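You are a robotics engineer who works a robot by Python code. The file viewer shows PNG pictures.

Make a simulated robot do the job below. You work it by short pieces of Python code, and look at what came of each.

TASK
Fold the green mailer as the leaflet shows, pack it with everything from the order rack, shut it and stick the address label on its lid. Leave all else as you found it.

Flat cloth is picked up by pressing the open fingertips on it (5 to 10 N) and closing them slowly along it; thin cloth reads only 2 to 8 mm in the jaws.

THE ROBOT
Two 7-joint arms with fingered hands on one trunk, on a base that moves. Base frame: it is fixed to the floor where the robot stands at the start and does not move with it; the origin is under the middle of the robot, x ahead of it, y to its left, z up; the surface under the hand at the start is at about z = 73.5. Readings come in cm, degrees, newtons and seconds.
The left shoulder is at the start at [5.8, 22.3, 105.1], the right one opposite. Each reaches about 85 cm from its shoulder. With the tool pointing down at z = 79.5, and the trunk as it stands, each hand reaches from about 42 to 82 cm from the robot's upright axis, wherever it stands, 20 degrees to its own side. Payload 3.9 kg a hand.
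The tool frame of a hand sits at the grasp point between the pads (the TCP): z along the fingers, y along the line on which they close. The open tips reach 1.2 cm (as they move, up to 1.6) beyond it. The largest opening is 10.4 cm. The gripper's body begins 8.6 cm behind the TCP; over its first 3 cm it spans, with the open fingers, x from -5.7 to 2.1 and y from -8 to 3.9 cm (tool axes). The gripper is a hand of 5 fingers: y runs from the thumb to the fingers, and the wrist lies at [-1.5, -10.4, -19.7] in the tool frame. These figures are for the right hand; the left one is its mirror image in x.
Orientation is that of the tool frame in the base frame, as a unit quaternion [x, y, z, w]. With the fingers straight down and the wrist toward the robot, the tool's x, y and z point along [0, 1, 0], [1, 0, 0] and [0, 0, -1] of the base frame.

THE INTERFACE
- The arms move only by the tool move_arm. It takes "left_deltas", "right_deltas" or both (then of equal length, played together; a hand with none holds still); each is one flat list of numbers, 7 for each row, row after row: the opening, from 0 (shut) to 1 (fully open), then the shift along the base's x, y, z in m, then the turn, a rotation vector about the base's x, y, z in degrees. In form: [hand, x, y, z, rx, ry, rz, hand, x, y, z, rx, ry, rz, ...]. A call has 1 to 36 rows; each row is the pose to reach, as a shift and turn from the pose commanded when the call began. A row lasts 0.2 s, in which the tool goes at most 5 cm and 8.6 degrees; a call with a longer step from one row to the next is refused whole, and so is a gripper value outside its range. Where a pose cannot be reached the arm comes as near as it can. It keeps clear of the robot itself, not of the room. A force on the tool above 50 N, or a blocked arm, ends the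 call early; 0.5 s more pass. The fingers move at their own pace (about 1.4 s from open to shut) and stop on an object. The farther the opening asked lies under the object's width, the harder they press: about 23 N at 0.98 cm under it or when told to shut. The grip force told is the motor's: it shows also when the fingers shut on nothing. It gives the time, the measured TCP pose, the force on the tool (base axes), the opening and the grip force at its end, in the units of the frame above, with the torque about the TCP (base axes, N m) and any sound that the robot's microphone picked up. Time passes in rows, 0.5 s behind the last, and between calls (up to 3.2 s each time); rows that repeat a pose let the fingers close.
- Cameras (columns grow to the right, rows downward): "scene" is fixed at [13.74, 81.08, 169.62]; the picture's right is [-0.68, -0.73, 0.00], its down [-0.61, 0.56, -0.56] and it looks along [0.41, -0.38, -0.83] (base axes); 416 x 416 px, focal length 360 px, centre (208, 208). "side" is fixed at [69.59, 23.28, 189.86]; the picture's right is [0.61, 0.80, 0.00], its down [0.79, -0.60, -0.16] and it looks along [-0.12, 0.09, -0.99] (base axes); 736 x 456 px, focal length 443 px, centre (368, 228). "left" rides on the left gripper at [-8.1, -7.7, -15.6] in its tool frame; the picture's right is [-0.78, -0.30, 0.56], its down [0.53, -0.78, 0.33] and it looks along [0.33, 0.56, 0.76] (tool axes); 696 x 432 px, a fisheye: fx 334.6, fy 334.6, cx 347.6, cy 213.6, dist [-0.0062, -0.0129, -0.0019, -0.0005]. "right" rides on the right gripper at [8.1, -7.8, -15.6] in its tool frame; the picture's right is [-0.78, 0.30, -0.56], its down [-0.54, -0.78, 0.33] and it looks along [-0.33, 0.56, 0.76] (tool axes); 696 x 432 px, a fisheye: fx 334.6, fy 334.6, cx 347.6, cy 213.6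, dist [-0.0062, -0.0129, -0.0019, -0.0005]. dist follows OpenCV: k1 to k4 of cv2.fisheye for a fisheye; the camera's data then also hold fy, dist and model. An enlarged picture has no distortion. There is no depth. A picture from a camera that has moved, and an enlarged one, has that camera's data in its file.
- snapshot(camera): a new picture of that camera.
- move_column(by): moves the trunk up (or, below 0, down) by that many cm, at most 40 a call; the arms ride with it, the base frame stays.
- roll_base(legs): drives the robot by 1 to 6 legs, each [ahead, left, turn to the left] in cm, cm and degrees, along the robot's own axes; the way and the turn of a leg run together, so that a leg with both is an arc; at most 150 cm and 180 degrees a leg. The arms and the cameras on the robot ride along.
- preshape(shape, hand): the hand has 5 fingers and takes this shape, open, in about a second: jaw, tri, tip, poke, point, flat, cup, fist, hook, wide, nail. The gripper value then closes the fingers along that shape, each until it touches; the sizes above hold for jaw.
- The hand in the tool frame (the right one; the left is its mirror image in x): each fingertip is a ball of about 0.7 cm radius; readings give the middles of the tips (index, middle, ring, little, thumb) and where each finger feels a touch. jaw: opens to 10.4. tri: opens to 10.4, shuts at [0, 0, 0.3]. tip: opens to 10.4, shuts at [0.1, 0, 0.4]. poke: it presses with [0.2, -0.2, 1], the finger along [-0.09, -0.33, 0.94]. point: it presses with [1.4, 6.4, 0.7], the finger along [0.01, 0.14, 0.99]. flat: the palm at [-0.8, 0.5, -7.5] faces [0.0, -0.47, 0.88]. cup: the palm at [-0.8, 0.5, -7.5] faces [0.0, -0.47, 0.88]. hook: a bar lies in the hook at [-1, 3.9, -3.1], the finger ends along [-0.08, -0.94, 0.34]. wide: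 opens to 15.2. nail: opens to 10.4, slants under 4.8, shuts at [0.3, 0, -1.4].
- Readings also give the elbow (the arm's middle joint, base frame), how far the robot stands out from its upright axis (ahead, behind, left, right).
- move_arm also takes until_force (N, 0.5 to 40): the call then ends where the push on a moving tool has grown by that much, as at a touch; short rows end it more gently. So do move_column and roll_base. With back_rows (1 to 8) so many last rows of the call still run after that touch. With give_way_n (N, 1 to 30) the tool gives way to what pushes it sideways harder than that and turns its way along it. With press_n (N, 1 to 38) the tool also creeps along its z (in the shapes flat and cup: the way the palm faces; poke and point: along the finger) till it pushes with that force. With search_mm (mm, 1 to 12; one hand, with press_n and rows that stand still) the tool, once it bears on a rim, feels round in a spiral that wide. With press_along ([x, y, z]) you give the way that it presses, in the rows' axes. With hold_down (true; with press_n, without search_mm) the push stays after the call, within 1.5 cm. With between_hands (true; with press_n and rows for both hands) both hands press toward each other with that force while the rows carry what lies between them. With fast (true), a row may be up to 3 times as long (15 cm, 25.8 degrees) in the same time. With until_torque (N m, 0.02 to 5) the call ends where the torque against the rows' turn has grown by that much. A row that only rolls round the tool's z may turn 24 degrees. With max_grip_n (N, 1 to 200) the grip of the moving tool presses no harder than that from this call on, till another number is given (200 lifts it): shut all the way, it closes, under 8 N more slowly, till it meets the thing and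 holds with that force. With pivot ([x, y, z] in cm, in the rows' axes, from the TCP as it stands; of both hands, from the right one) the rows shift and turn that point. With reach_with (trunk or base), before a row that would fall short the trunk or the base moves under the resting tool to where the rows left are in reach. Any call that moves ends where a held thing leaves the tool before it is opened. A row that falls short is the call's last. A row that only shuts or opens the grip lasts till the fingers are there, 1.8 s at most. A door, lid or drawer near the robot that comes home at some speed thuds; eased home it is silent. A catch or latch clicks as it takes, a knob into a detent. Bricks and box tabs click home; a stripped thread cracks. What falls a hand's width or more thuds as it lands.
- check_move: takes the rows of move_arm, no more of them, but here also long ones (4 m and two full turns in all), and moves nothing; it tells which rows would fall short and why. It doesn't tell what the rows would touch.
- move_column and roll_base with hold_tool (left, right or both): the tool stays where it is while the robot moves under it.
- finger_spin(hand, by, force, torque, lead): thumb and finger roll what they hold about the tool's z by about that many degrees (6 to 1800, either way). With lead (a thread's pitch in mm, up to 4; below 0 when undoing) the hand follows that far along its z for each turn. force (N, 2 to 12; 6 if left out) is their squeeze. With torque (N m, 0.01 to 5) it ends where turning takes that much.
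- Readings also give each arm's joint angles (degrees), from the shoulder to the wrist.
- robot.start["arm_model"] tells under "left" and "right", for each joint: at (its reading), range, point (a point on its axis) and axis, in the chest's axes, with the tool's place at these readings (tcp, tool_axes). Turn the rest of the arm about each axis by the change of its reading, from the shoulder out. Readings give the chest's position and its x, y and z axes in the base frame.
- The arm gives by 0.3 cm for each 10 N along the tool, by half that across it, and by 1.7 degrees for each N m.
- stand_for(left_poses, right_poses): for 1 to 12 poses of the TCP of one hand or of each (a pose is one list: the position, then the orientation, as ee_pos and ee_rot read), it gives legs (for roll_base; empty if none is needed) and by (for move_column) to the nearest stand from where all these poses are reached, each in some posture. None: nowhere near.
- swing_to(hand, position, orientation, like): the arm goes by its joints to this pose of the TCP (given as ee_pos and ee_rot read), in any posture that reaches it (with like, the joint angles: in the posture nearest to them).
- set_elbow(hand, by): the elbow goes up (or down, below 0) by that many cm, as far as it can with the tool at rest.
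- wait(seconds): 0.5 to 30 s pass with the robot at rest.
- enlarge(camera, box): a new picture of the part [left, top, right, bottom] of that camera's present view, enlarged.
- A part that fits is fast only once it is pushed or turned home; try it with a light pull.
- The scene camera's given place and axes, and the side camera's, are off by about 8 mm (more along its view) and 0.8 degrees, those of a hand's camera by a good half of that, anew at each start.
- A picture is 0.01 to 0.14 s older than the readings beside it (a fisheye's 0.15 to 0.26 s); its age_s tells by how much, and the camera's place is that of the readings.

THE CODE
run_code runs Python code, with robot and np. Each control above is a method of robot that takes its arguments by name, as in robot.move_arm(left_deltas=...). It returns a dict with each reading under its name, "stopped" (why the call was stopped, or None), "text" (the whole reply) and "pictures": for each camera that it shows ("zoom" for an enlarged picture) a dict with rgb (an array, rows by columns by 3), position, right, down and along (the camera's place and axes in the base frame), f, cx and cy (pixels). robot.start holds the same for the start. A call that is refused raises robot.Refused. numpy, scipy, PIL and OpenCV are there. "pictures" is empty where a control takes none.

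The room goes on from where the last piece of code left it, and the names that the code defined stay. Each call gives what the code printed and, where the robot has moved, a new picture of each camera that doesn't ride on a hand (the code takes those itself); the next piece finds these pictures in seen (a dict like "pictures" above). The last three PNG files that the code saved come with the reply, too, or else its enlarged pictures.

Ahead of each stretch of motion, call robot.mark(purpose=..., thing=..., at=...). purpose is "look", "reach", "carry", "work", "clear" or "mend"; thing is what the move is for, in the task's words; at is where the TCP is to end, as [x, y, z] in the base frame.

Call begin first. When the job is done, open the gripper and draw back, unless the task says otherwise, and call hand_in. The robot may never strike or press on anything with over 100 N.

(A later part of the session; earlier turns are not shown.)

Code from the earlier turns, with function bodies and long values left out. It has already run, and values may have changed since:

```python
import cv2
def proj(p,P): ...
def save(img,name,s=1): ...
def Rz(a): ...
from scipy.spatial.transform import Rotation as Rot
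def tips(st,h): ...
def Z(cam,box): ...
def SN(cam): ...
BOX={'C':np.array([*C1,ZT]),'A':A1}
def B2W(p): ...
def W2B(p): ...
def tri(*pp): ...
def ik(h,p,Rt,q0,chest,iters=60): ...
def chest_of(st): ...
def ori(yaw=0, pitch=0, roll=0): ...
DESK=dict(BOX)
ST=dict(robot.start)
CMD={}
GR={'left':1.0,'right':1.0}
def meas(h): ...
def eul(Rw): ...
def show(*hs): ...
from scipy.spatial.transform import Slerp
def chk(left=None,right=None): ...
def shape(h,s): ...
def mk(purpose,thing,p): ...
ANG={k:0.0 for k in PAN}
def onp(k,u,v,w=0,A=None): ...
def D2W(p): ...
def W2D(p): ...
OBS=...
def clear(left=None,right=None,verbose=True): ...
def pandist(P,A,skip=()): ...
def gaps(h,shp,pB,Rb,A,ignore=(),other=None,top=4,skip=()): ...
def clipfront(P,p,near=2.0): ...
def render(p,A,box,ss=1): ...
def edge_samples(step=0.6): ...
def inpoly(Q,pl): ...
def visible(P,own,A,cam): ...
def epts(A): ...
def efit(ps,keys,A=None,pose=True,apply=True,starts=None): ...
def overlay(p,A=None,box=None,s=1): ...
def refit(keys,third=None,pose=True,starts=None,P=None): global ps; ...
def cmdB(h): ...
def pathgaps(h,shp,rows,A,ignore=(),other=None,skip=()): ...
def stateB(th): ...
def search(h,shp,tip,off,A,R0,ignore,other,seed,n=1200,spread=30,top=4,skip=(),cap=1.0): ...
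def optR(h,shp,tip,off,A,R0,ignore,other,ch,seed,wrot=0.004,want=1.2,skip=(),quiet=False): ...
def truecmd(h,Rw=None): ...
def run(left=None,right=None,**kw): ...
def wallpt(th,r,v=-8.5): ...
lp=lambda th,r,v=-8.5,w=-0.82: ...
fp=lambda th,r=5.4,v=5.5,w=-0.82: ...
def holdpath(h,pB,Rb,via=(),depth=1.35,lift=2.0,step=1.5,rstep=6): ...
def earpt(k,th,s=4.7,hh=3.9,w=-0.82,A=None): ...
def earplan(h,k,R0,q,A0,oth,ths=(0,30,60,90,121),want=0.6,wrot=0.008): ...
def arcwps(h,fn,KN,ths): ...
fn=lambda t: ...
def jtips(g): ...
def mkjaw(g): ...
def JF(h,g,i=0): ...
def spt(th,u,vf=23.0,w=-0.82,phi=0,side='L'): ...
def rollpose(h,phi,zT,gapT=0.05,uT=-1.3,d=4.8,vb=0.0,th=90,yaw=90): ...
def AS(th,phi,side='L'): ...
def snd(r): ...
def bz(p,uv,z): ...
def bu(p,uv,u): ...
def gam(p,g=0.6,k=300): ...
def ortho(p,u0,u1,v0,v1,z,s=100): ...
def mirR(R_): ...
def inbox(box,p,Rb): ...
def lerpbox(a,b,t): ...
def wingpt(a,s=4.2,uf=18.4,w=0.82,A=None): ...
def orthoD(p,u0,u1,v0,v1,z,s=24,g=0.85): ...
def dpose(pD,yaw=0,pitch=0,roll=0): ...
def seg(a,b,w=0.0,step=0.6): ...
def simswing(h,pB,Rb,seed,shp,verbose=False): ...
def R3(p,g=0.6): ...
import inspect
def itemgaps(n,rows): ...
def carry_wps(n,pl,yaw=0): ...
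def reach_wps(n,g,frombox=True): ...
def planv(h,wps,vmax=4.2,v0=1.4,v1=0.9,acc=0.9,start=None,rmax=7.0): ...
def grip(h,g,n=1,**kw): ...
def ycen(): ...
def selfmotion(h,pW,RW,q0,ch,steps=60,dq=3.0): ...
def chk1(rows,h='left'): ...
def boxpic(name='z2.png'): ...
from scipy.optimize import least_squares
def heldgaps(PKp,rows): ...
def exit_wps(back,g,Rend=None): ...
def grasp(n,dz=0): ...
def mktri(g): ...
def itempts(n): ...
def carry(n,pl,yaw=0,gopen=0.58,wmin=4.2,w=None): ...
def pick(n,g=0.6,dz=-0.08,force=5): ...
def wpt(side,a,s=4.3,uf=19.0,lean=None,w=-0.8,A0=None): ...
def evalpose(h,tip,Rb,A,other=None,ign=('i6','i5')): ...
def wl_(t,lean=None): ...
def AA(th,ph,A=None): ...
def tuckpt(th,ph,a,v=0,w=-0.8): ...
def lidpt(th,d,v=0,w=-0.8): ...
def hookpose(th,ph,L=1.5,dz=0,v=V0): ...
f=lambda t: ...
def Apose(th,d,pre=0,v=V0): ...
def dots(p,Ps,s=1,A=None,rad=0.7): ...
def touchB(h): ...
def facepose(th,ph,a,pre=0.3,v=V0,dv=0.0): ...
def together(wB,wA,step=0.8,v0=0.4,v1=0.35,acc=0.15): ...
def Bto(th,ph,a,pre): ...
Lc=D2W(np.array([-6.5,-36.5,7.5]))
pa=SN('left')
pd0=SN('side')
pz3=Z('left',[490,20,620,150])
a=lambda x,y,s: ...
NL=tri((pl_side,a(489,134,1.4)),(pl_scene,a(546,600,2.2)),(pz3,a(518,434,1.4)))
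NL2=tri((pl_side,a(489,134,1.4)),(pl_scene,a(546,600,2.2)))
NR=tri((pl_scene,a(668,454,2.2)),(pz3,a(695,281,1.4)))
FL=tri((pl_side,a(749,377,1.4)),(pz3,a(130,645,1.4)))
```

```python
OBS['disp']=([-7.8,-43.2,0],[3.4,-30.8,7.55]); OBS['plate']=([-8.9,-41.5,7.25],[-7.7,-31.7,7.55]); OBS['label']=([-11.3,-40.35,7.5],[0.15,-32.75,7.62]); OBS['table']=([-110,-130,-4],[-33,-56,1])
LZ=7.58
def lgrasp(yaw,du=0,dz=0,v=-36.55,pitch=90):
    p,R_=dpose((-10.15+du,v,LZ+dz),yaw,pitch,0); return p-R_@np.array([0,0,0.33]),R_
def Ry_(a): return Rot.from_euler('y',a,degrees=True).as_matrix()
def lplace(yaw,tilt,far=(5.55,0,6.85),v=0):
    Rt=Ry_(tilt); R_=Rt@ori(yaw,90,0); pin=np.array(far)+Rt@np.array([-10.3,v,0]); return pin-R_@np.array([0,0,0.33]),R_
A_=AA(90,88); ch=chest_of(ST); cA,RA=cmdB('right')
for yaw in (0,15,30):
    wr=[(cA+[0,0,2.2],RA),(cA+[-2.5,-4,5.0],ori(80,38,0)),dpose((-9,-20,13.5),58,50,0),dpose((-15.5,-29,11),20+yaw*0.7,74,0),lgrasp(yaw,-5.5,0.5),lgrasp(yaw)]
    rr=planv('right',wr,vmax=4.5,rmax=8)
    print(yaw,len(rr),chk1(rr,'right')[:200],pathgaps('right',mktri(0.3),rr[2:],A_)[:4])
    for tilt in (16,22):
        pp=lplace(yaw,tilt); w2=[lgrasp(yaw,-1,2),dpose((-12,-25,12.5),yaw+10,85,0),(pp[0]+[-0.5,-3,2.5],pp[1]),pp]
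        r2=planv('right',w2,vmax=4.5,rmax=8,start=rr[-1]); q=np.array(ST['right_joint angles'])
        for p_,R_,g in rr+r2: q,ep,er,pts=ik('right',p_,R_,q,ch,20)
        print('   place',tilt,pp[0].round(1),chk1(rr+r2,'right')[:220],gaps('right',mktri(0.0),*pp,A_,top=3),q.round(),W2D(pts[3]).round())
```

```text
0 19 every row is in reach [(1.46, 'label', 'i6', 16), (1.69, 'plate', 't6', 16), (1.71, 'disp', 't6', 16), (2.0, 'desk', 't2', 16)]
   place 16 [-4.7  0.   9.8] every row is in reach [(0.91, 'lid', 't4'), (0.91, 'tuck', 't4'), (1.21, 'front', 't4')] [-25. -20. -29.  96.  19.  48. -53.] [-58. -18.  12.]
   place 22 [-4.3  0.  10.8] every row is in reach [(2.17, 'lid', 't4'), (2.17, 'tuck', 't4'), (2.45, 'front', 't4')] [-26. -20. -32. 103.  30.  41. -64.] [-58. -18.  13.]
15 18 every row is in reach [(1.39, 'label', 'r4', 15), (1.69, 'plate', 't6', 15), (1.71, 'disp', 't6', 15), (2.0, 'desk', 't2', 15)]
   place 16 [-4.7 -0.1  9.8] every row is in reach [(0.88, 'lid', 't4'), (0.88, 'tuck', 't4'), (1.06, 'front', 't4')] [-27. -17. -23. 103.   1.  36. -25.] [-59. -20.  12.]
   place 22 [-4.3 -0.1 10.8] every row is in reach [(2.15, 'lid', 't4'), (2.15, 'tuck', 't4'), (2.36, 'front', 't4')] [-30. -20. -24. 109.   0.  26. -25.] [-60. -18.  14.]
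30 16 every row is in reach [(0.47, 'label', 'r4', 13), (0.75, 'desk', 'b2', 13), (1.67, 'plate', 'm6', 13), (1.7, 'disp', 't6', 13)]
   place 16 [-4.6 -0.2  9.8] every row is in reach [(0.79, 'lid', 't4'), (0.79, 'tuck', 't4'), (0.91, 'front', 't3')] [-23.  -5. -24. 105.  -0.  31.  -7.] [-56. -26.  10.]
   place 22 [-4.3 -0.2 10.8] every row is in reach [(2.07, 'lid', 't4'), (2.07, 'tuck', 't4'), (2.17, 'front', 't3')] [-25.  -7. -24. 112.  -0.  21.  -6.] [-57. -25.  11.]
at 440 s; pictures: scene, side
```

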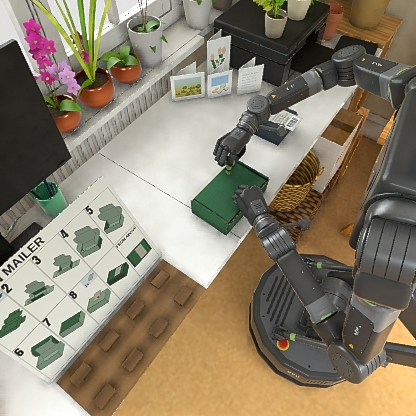

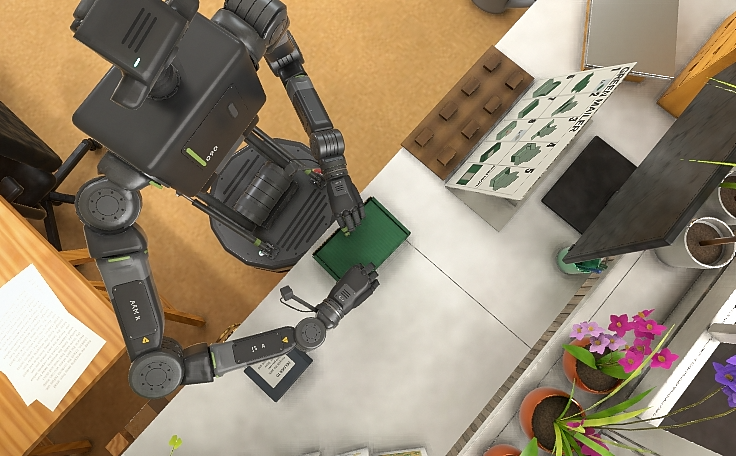

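```python
YL=18; cA,RA=cmdB('right'); cB,Rb=cmdB('left')
pre=lgrasp(YL,-5.0,1.2)
wr=[(cA+[0,0,2.2],RA),(cA+[-2.5,-4,5.5],ori(80,38,0)),dpose((-9,-20,14),58,50,0),dpose((-15.5,-29.5,11.5),32,74,0),pre]
rr=planv('right',wr,vmax=4.0,v0=0.8,rmax=7.5)
wl=[(cB+[0,0,1.6],Rb),(cB+[0,1.5,4.5],ori(-36,44,0)),(np.array([2.0,8.5,13.0]),ori(-56,42,0))]
rl=[(*CMD['left'],GR['left'])]*2+planv('left',wl,vmax=2.5,v0=0.3,acc=0.25)
A_=AA(85,88); print(len(rl),len(rr),pathgaps('right','poke',rr[1:],A_)[:4],gaps('right',mktri(1.0),*pre,A_,top=3),pathgaps('left','poke',rl[7:],A_)[:3]); clear(rl,rr); t=chk(rl,rr); assert 'every row' in t
mk('reach','address label on its dispenser',pre[0])
r=run(rl,rr); show(); snd(r)
if not r['stopped']: shape('right','tri')
refit(['lid','front'],starts=[{'lid':l,'front':85} for l in (70,80,85,89)]); print(ANG['lid'],ANG['back'],ANG['front'])
pr=SN('right'); save(pr['rgb'],'z3.png',1.5)
```

```text
15 17 [(1.9, 'lid', 'i6', 0), (2.57, 'back', 'i6', 0), (3.41, 'label', 'i6', 15), (3.49, 'wingR', 't2', 0)] [(1.68, 'desk', 't4'), (5.39, 'label', 't6'), (6.77, 'disp', 't6')] [(2.67, 'lid', 'i6', 0), (3.11, 'tuck', 'i6', 0), (4.58, 'front', 'i6', 0)]
left end q [ 28.  44. -37. 105. 109. -35. -61.] elbow D [-41.  40.  18.] ikerr 0.0
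right end q [-36.  22.  11.  95.  12.  70.  17.] elbow D [-59. -43.  15.] ikerr 0.0
near: {} arms (13.8, 0, 6, 5)
check: every row is in reach
left fingertips at the last pose, as now bent (base frame): [[58.1, 37.9, 86.4], [56.5, 41.5, 89.8], [57.2, 43.1, 90.2], [57.8, 44.3, 90.6], [55.7, 40.1, 89.4]]
right fingertips at the last pose, as now bent (base frame): [[55.9, -7.2, 81.5], [52.4, -10.6, 81.9], [52.5, -12.4, 81.6], [52.6, -13.8, 81.5], [52.2, -9.0, 82.0]]
t 444.9 stopped: None {"left joints allow a turn about the tool's z of": [160.0, -10.0], "right joints allow a turn about the tool's z of": [100.0, -150.0]}
left B [ 2.02  8.45 13.1 ] ypr [-55.8  42.    0.2] F [0.7 0.1 0.4] w 0.0 gf 0.1 q [ 26  42 -34 106 106 -37 -59]
right B [ -6.15 -36.71   8.65] ypr [21.2 90.1 -0.1] F [-0.3 -0.2  0. ] w 0.0 gf 0.0 q [-36  25   8  94  16  72  14]
SOUND []
right tri [[0.64, 5.51, 0.37], [-0.89, 5.6, 0.36], [-2.5, -0.78, -5.52], [-3.61, -0.78, -6.23], [0.1, -5.53, 0.35]] 9.45
efit 0.08 box in desk frame [-7.13 -0.43  0.  ] -3.0 {'lid': 88, 'front': 84}
88.21896016325402 92.5 83.78326332341713
at 448 s; pictures: scene, side, z1.png, z2.png, z3.png
```

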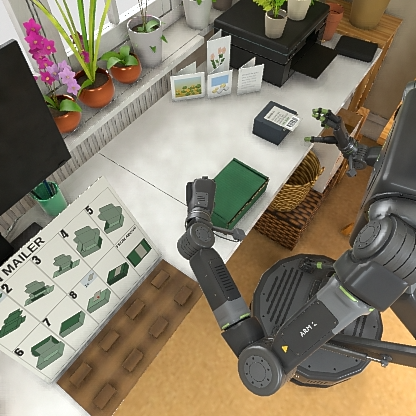

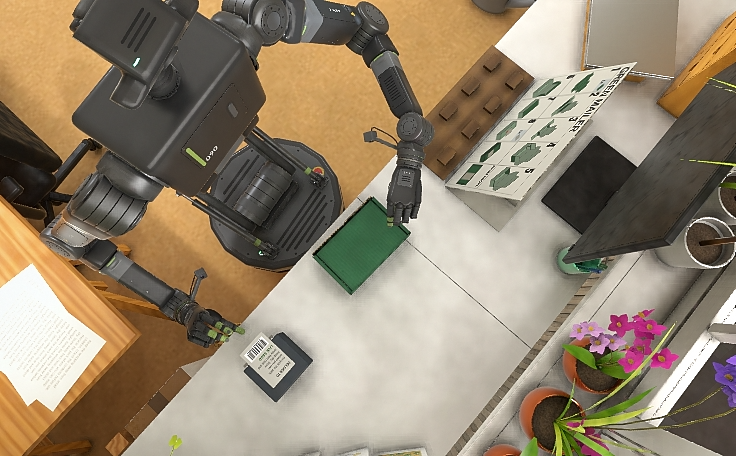

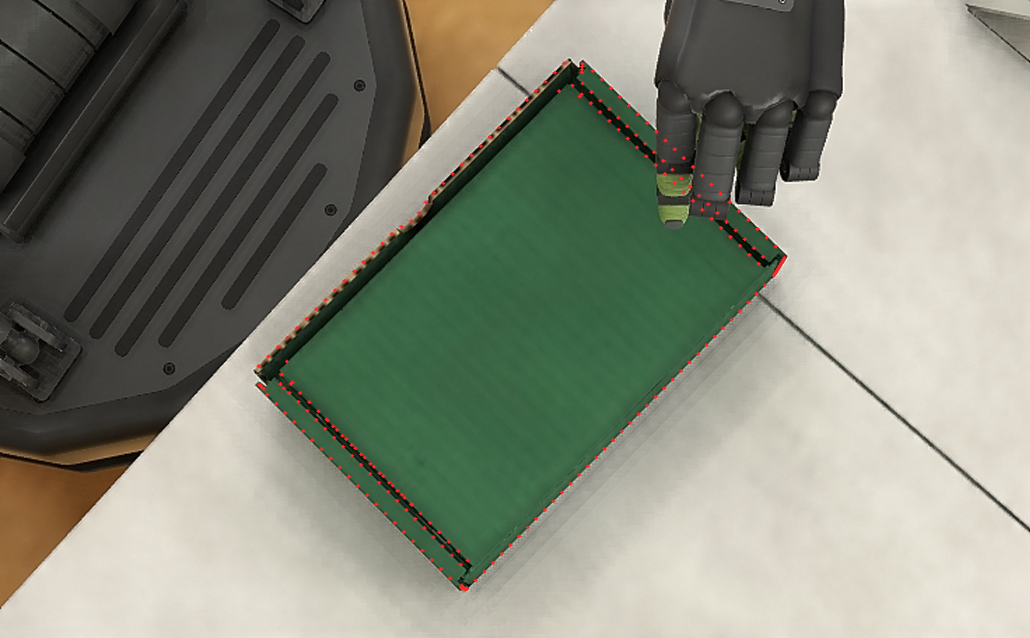

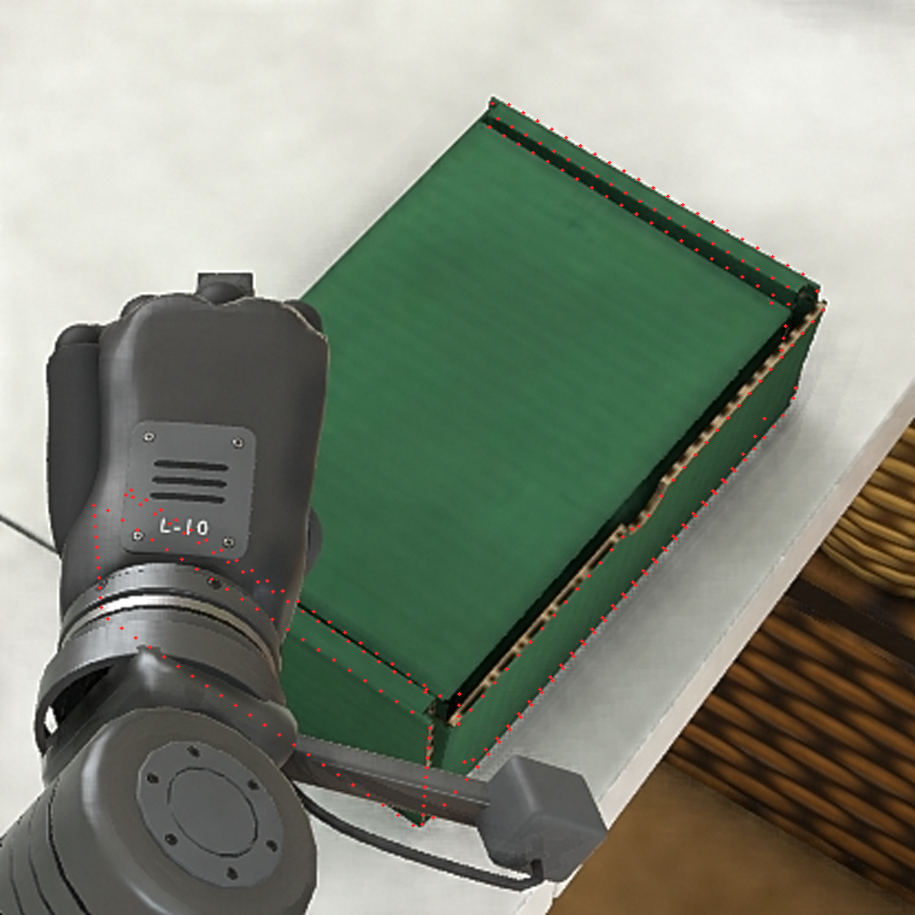

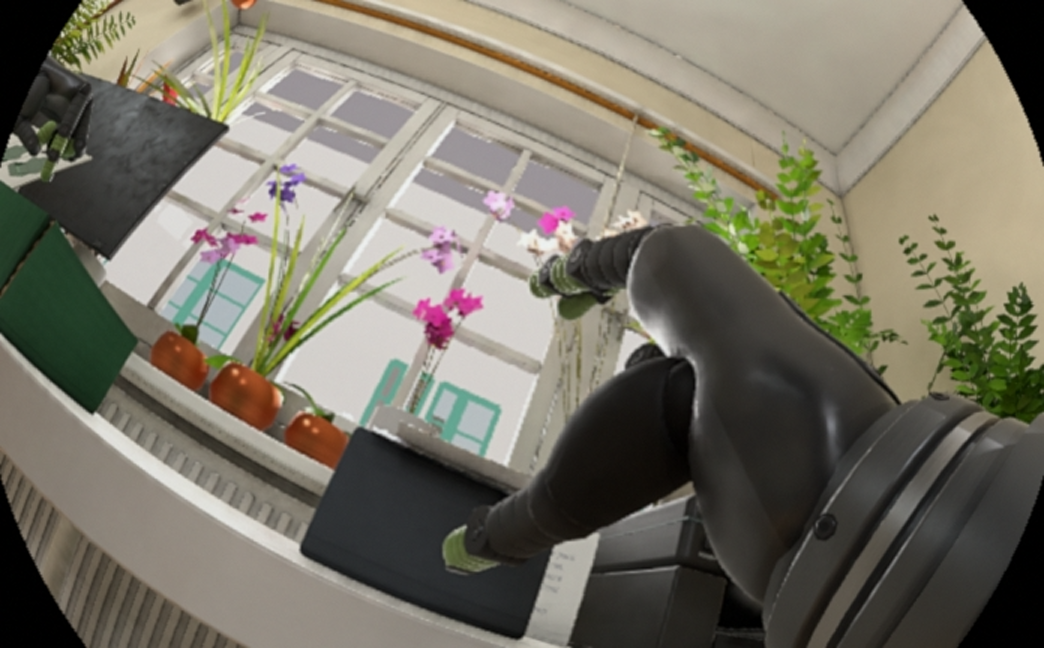

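```python
pz=Z('right',[210,230,400,400]); im=cv2.resize(gam(pz),None,fx=1.4,fy=1.4)
for P in ((-11.3,-32.75,LZ),(-11.3,-40.35,LZ),(-11.3,-36.55,LZ),(-8.8,-31.8,7.4),(-7.7,-31,0)):
    uv=proj(pz,D2W(np.array(P))[None])[0]*1.4; cv2.circle(im,(int(uv[0]),int(uv[1])),4,(255,0,0),-1)
save(im,'z3.png')
Lc=D2W(np.array([-6.5,-36.5,7.5]))
c=proj(SN('side'),Lc[None])[0]; pl_side=Z('side',[int(c[0]-55),int(c[1]-42),int(c[0]+55),int(c[1]+42)]); save(orthoD(pl_side,-16,4,-46,-28,LZ,40),'z1.png')
```

```text
at 450 s; pictures: z3.png, z1.png
```

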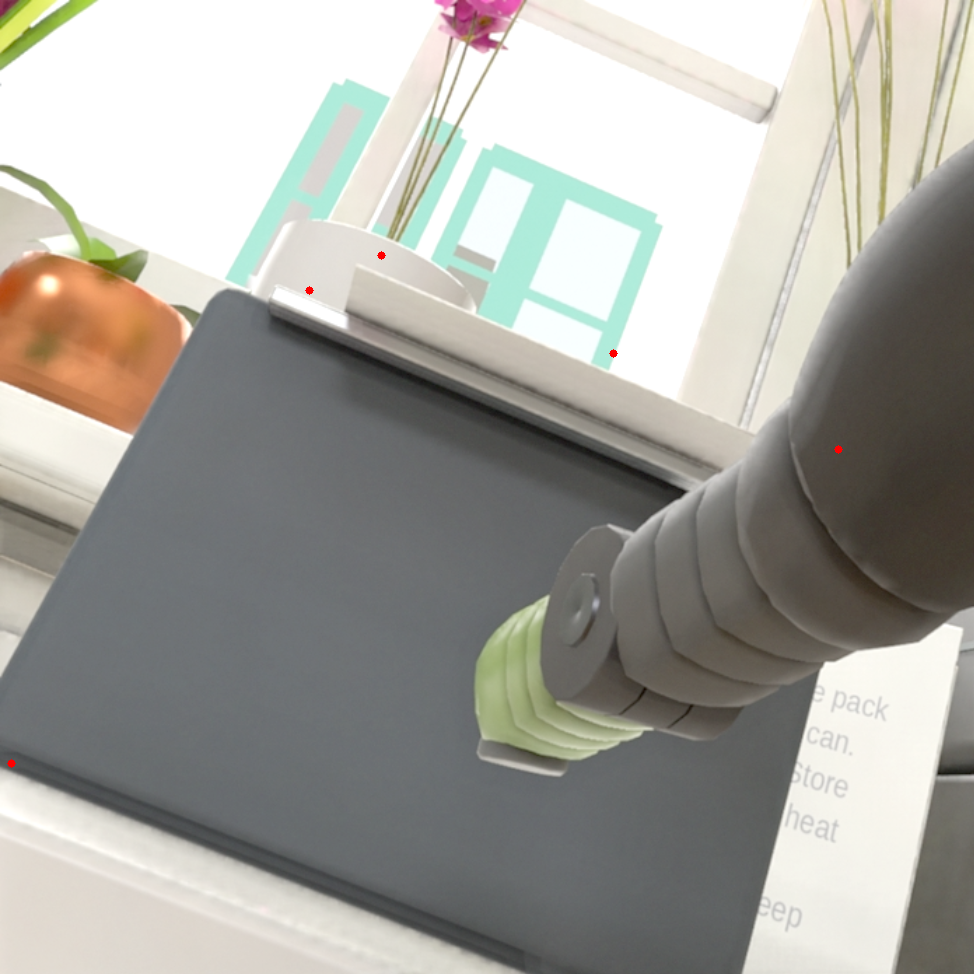

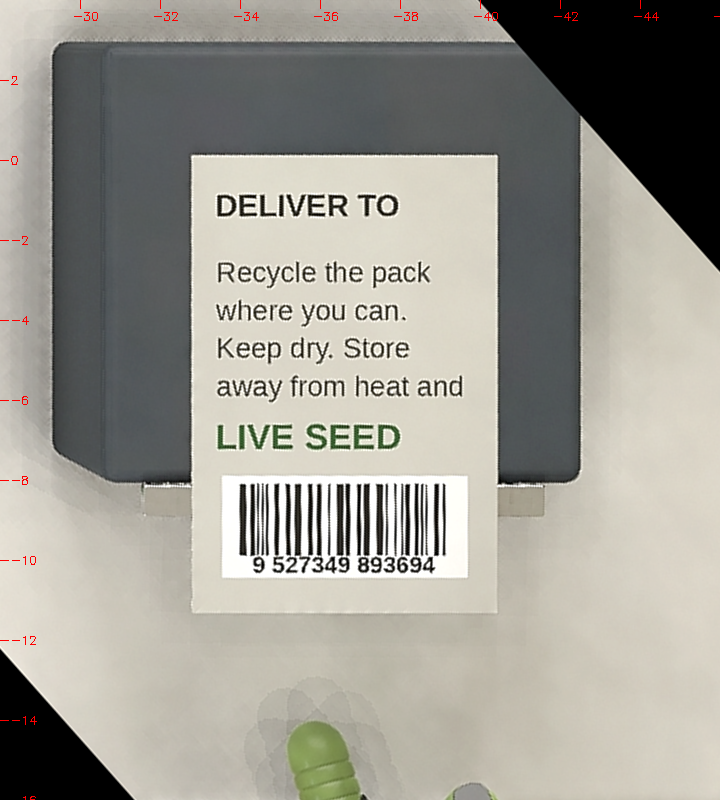

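```python
pg=lgrasp(YL,0.15,-0.1,v=-36.5)
w=[(*lgrasp(YL,-2.2,0.2,v=-36.5),0.42),(*pg,0.26)]
rr=planv('right',w,vmax=2.5,v0=1.5,v1=0.8,acc=0.6); print(len(rr),[(round(g,2),gaps('right',mktri(round(g,1)),W2B(p_),Rz(-BOX['A'])@R_,AA(90,88),top=1)[0]) for p_,R_,g in rr]); assert 'every row' in chk1(rr,'right')
mk('reach','address label',pg[0])
r=run(right=rr); show('right'); print(np.array([W2D(t) for t in tips(ST,'right')])[[0,1,4]].round(2))
if not r['stopped'] and np.linalg.norm(ST['right_wrist_force'])<3 and not r.get('right_touch'):
    r=grip('right',0.0,max_grip_n=12); show('right'); print(ST['right_fingertips'],np.array([W2D(t) for t in tips(ST,'right')])[[0,1,4]].round(2)); snd(r)
pl_side=Z('side',[int(c[0]-55),int(c[1]-42),int(c[0]+55),int(c[1]+42)]); save(orthoD(pl_side,-16,4,-46,-28,LZ,40),'z1.png')
pz=Z('right',[210,170,420,370]); save(gam(pz),'z3.png',1.3)
c2=proj(SN('scene'),Lc[None])[0]; save(Z('scene',[int(c2[0]-35),int(c2[1]-30),int(c2[0]+45),int(c2[1]+30)])['rgb'],'z2.png',2)
```

```text
7 [(0.91, (1.81, 'desk', 't4')), (0.79, (1.91, 'desk', 't4')), (0.64, (2.08, 'desk', 't3')), (0.49, (1.91, 'desk', 't2')), (0.37, (1.8, 'desk', 't2')), (0.3, (1.43, 'label', 'i6')), (0.26, (1.08, 'label', 'r4'))]
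t 454.4 stopped: None {"right joints allow a turn about the tool's z of": [90.0, -150.0]}
right B [ -1.37 -36.19   7.52] ypr [20.9 90.1 -0.1] F [ 0.3  0.2 -0.5] w 2.77 gf 0.1 q [-27  26   6  88  15  69  15]
[[-10.3  -35.49   9.52]
 [ -9.81 -37.23   9.42]
 [-10.14 -36.38   5.73]]
t 456.0 stopped: None {'left_mean force': [-0.06, 0.01, -0.05], 'right_mean force': [0.28, 0.02, 1.08], 'right_touch': [[0.87, -0.01, 0.54], [-0.94, -0.04, 0.44], None, None, [-0.01, -0.1, 0.32]], "right joints allow a turn about the tool's z of": [90.0, -150.0]}
right B [ -1.2  -36.24   7.58] ypr [20.8 90.1 -0.2] F [1.4 0.4 3.1] w 0.03 gf 12.1 q [-27  26   6  88  15  69  15]
[[0.88, 0.41, 0.52], [-0.92, 0.46, 0.42], [-2.52, -0.73, -5.69], [-3.63, -0.81, -6.41], [0.0, -0.57, 0.33]] [[-10.01 -35.55   7.99]
 [ -9.55 -37.3    8.04]
 [ -9.92 -36.45   7.01]]
SOUND []
at 456 s; pictures: scene, side, z1.png, z3.png, z2.png
```

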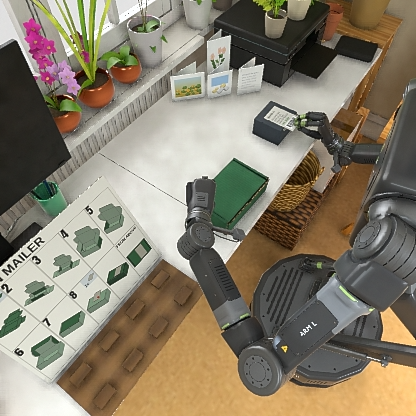

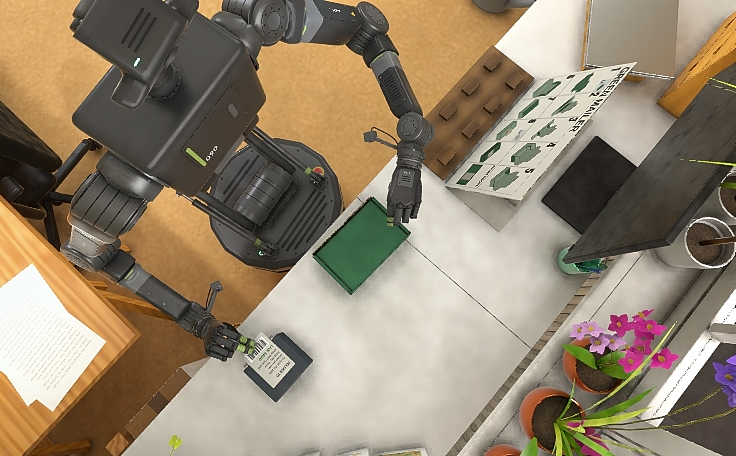

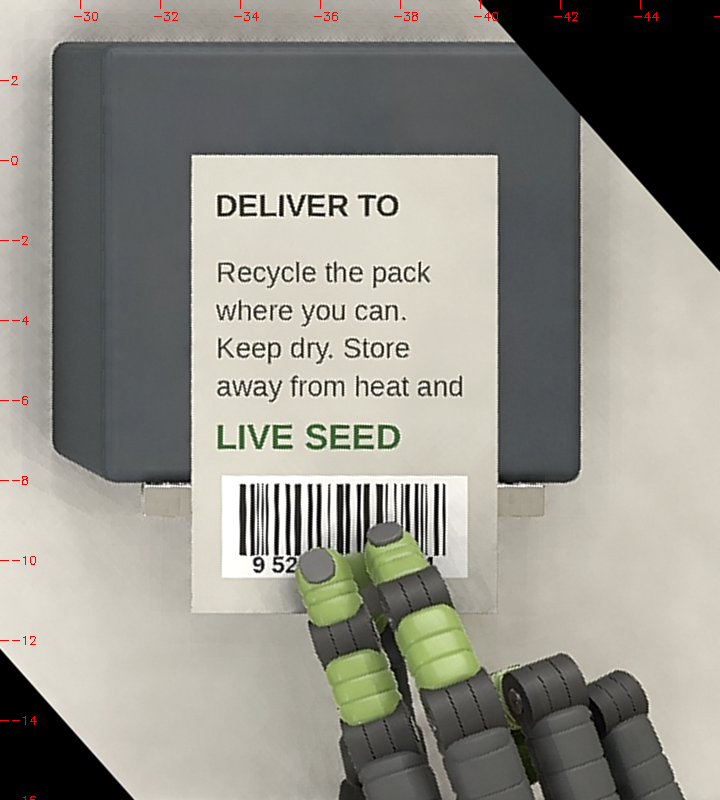

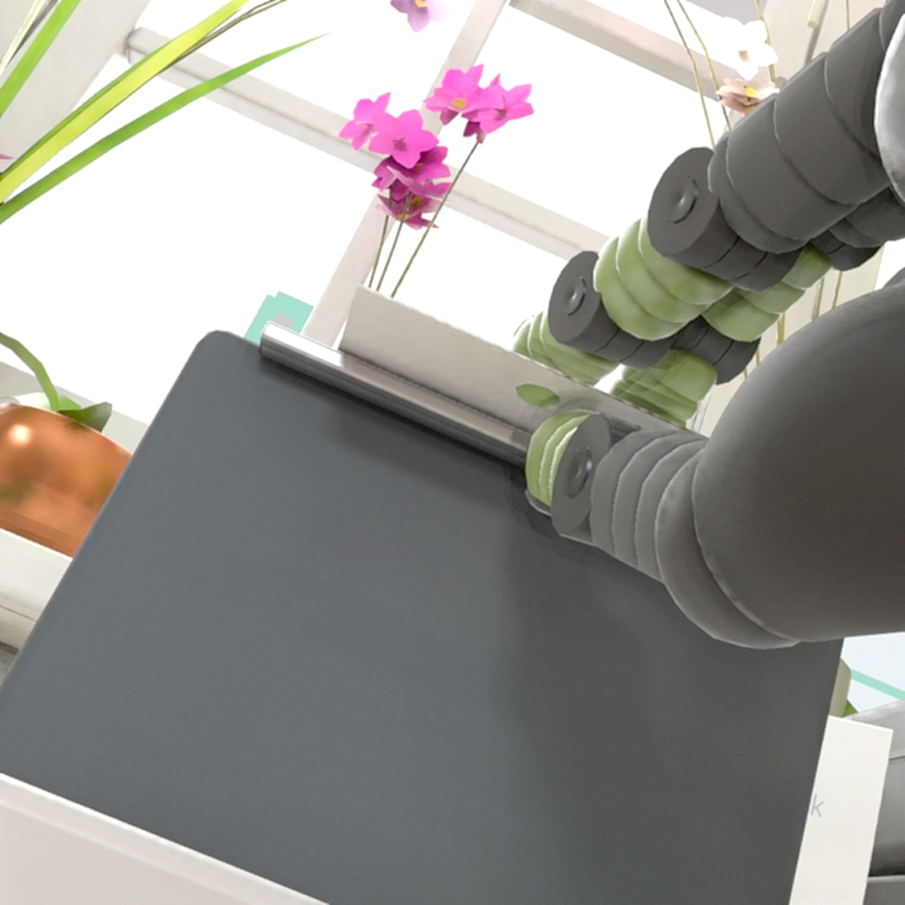

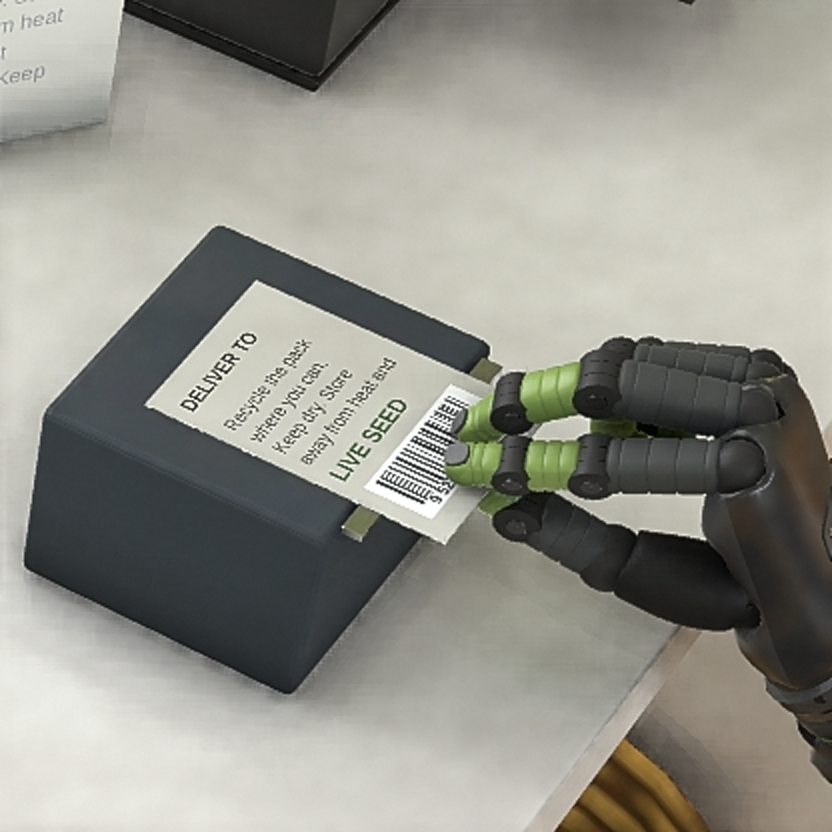

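```python
cA,RA=cmdB('right'); dU=Rz(DESK['A']-BOX['A'])@np.array([-1.0,0,0])
w=[(cA+dU*1.2+[0,0,0.7],RA),(cA+dU*2.6+[0,0,3.0],RA)]
rr=planv('right',w,vmax=0.5,v0=0.3,v1=0.4,acc=0.1); assert 'every row' in chk1(rr,'right')
mk('carry','address label off its dispenser',w[-1][0])
r=run(right=rr,until_force=12); show('right'); snd(r); print(ST['right_fingertips'])
pl_side=Z('side',[int(c[0]-55),int(c[1]-42),int(c[0]+55),int(c[1]+42)]); save(orthoD(pl_side,-18,4,-46,-28,LZ+3,36),'z1.png')
pz=Z('right',[170,170,420,400]); save(gam(pz),'z3.png',1.2)
pl_scene=Z('scene',[int(c2[0]-35),int(c2[1]-35),int(c2[0]+45),int(c2[1]+25)]); save(pl_scene['rgb'],'z2.png',2)
```

```text
t 458.3 stopped: None {'right_touch': [[0.86, -0.23, 0.39], [-0.9, -0.09, 0.31], None, None, [0.06, -0.28, 0.3]], "right joints allow a turn about the tool's z of": [90.0, -150.0]}
right B [ -3.94 -36.47  10.58] ypr [20.6 90.  -0.3] F [ 0.1 -0.6 -0.1] w 0.03 gf 12.2 q [-34  26   9  97  16  66  14]
SOUND []
[[0.73, 0.29, 0.38], [-0.8, 0.32, 0.24], [-2.51, -0.39, -6.55], [-3.73, -0.63, -7.08], [-0.1, -0.63, 0.18]]
at 458 s; pictures: scene, side, z1.png, z3.png, z2.png
```

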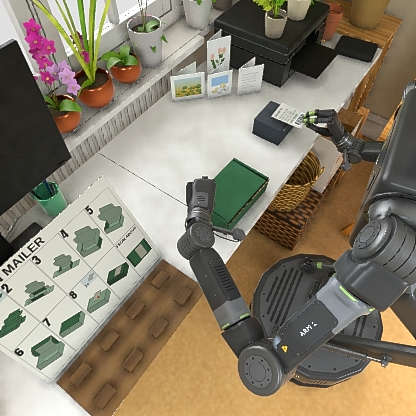

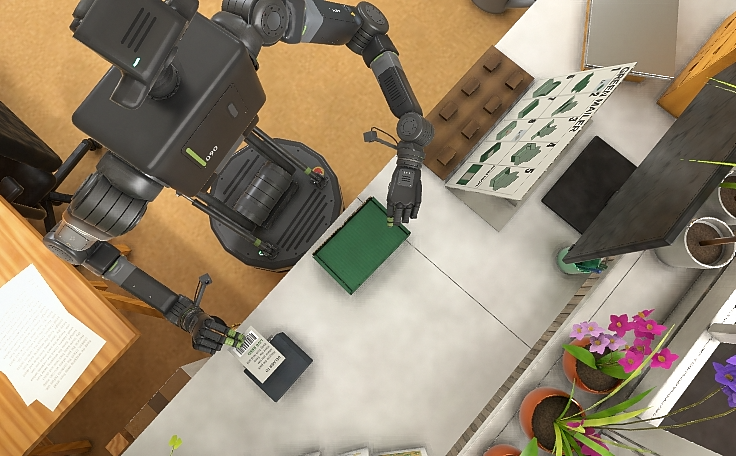

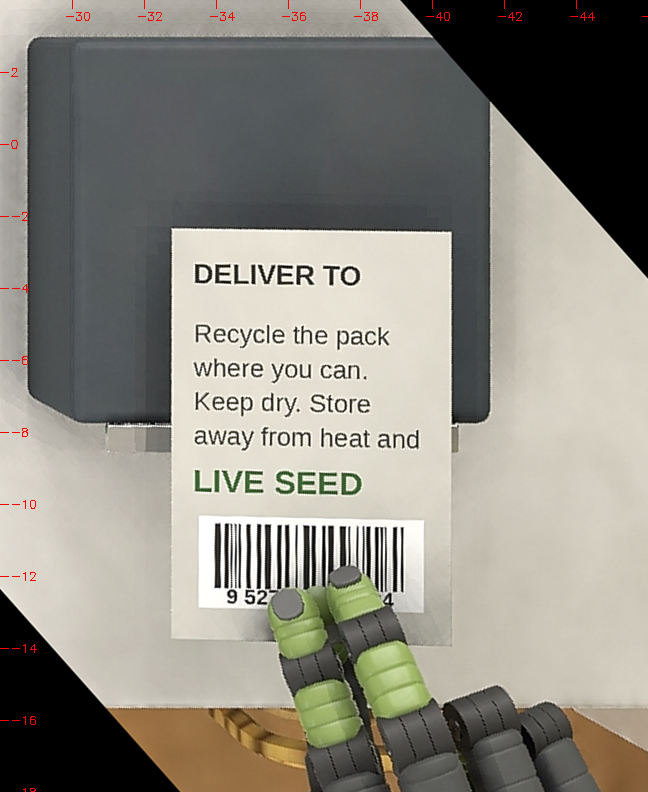

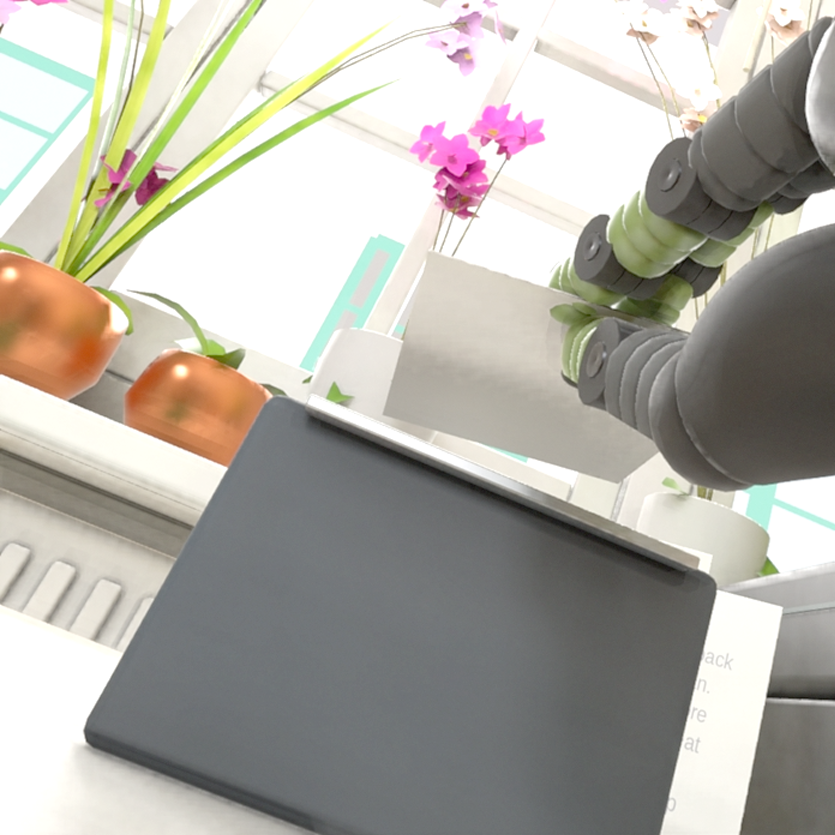

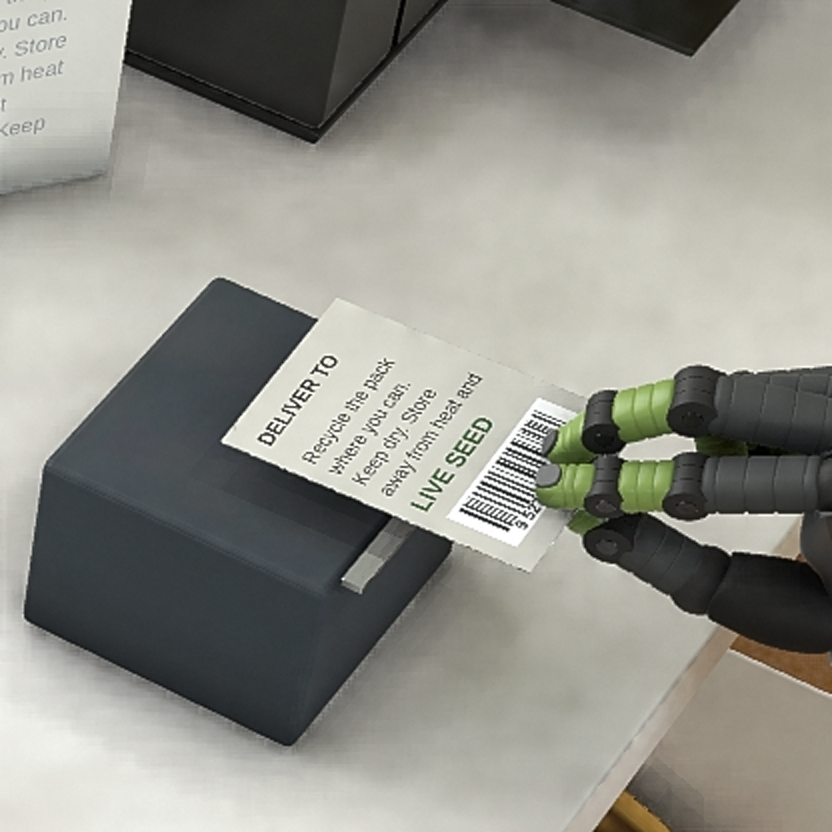

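```python
def o2uv(x,y,u1=4,v1=-28,s=36,z=LZ+3): return proj(pl_side,D2W(np.array([u1-y/s,v1-x/s,z]))[None])[0]
LC={'FL':(5.725,3.82),'FR':(5.725,-3.82),'NL':(-5.725,3.82),'NR':(-5.725,-3.82)}
def fitlabel(obs,x0):
    def res(x):
        Rp=Rot.from_rotvec(x[3:]).as_matrix(); o=[]
        for p_,k,uv,wt in obs:
            P=x[:3]+Rp@np.array([*LC[k],0]); o+=list(wt*(proj(p_,P[None])[0]-uv)/p_['f']*np.linalg.norm(P-np.array(p_['position'])))
        return o
    s_=least_squares(res,x0); print('res',np.round(s_.fun,2)); return s_.x[:3],Rot.from_rotvec(s_.x[3:]).as_matrix()
obs=[(pl_side,'FL',o2uv(171.5,228),1),(pl_side,'FR',o2uv(451,231),1),(pl_side,'NL',o2uv(171,638),1),(pl_side,'NR',o2uv(452,646),1),(pl_scene,'FL',a(221,440,2),1),(pl_scene,'FR',a(337,297,2),1),(pl_scene,'NL',a(529,572,2),1)]
Pl,Rl=fitlabel(obs,np.r_[D2W(np.array([-8,-36.6,10.5])),0,0,np.radians(DESK['A'])])
print(W2D(Pl).round(2),Rot.from_matrix(Rz(-DESK['A'])@Rl).as_euler('ZYX',degrees=True).round(1))
pw,Rw=meas('right'); LT=(Rw.T@(Pl-pw),Rw.T@Rl); print(LT[0].round(2))
for k,uv in (('NL',a(429,251,1.2)),('FL',a(385,413,1.2)),('FR',a(618,483,1.2))): print(k,(proj(pz,(Pl+Rl@np.array([*LC[k],0]))[None])[0]-uv).round(0),pz['f'])
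print('lid corners',[onp('lid',u,v,-0.1).round(2).tolist() for u in (13.25,26.28) for v in (9.8,)])
```

```text
res [ 0.03  0.03  0.03 -0.01  0.06  0.02  0.09  0.01  0.04  0.03  0.07 -0.02  0.11 -0.02]
[ -8.12 -36.78   9.91] [-0.8  3.  -6.4]
[-1.61 -0.68  4.59]
NL [14. -4.] 752.5
FL [6. 4.] 752.5
FR [12.  4.] 752.5
lid corners [[6.39, 9.8, 6.76], [-6.64, 9.8, 6.6]]
at 458 s; pictures: none, as the robot has not moved
```

```python
def label_tcp(tilt,lift=0,du=0,dv=0,yaw=0):
    Rl_=Rz(yaw)@Ry_(tilt); far=np.array([5.58+du,dv,6.78+lift]); cen=far-Rl_@np.array([5.725,0,0])
    R_=Rl_@LT[1].T; return cen-R_@LT[0],R_
A_=AA(90.7,88)
for tilt in (12,14,16,18): 
    pp=label_tcp(tilt); print(tilt,pp[0].round(2),eul(Rz(BOX['A'])@pp[1]).round(),gaps('right',mktri(0.0),*pp,A_,top=2),gaps('right',mktri(0.14),*pp,A_,top=2))
TILT=16; hv=label_tcp(TILT,1.0); cA,RA=cmdB('right'); sl=Slerp([0,1],Rot.from_matrix([RA,hv[1]]))
w=[(np.array([-5.0,-27,12.2]),sl(0.2).as_matrix()),(np.array([-5.0,-10,12.6]),sl(0.75).as_matrix()),hv]
rr=planv('right',w,vmax=3.5,v0=1.0,v1=0.6,acc=0.6); t=chk1(rr,'right')
LP=np.array([LT[0]+LT[1]@np.array([x,y,0]) for x in (-5.7,0,5.7) for y in (-3.8,0,3.8)])
best=min((round(float(min(list(pandist(W2B(p_)+LP@(Rz(-BOX['A'])@R_).T,A_).values()),key=np.min).min()),2),i) for i,(p_,R_,g) in enumerate(rr))
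print(len(rr),t,pathgaps('right',mktri(0.0),rr[3:],A_,other=('left','poke',*cmdB('left')))[:4],best); assert 'every row' in t
mk('carry','address label onto the lid',label_tcp(TILT)[0])
r=run(right=rr); show('right')
c=proj(SN('side'),B2W([0,0,7])[None])[0]; pl_side=Z('side',[int(c[0]-58),int(c[1]-52),int(c[0]+58),int(c[1]+52)])
c2=proj(SN('scene'),B2W([0,0,7])[None])[0]; pl_scene=Z('scene',[int(c2[0]-42),int(c2[1]-42),int(c2[0]+42),int(c2[1]+42)]); ph=SN('left')
def labdots(p_,s):
    pw,Rw=meas('right'); im=cv2.resize(p_['rgb'],None,fx=s,fy=s,interpolation=cv2.INTER_CUBIC); out={}
    for k in LC:
        uv=proj(p_,(pw+Rw@(LT[0]+LT[1]@np.array([*LC[k],0])))[None])[0]*s; out[k]=uv.round().tolist(); cv2.circle(im,(int(uv[0]),int(uv[1])),3,(255,0,0),-1)
    print(out); return im
save(labdots(pl_side,1.4),'z1.png'); save(labdots(pl_scene,2.2),'z2.png'); save(labdots(ph,1.4),'z3.png')
```

```text
12 [-4.72  0.03  9.4 ] [17. 83.  8.] [(0.32, 'lid', 't4'), (0.32, 'tuck', 't4')] [(-0.44, 'lid', 't4'), (-0.44, 'tuck', 't4')]
14 [-4.62  0.03  9.76] [17. 81.  9.] [(0.73, 'front', 't3'), (0.74, 'lid', 't4')] [(-0.07, 'lid', 't4'), (-0.07, 'tuck', 't4')]
16 [-4.51  0.03 10.11] [17. 79. 10.] [(1.09, 'front', 't3'), (1.17, 'lid', 't4')] [(0.34, 'lid', 't4'), (0.34, 'tuck', 't4')]
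18 [-4.39  0.03 10.46] [16. 77. 10.] [(1.49, 'front', 't3'), (1.59, 'lid', 't4')] [(0.75, 'lid', 't4'), (0.75, 'tuck', 't4')]
15 every row is in reach [(1.98, 'front', 't3', 11), (2.16, 'lid', 't4', 11), (2.16, 'tuck', 't4', 11), (3.46, 'innerR', 't4', 6)] (1.03, 14)
t 464.1 stopped: None {'right_touch': [[0.81, -0.31, 0.35], [-1.02, 0.04, 0.37], None, None, [0.03, -0.19, 0.23]], "right joints allow a turn about the tool's z of": [20.0, -130.0]}
right B [-4.53  0.07 11.  ] ypr [16.7 79.3  9.4] F [ 0.7 -0.3  0.6] w 0.03 gf 11.8 q [ -4  12 -56 101  58  61 -60]
{'FL': [683.0, 348.0], 'FR': [553.0, 482.0], 'NL': [490.0, 149.0], 'NR': [356.0, 283.0]}
{'FL': [225.0, 436.0], 'FR': [388.0, 269.0], 'NL': [552.0, 570.0], 'NR': [715.0, 389.0]}
{'FL': [553.0, 415.0], 'FR': [608.0, 330.0], 'NL': [699.0, 334.0], 'NR': [733.0, 234.0]}
at 464 s; pictures: scene, side, z1.png, z2.png, z3.png
```

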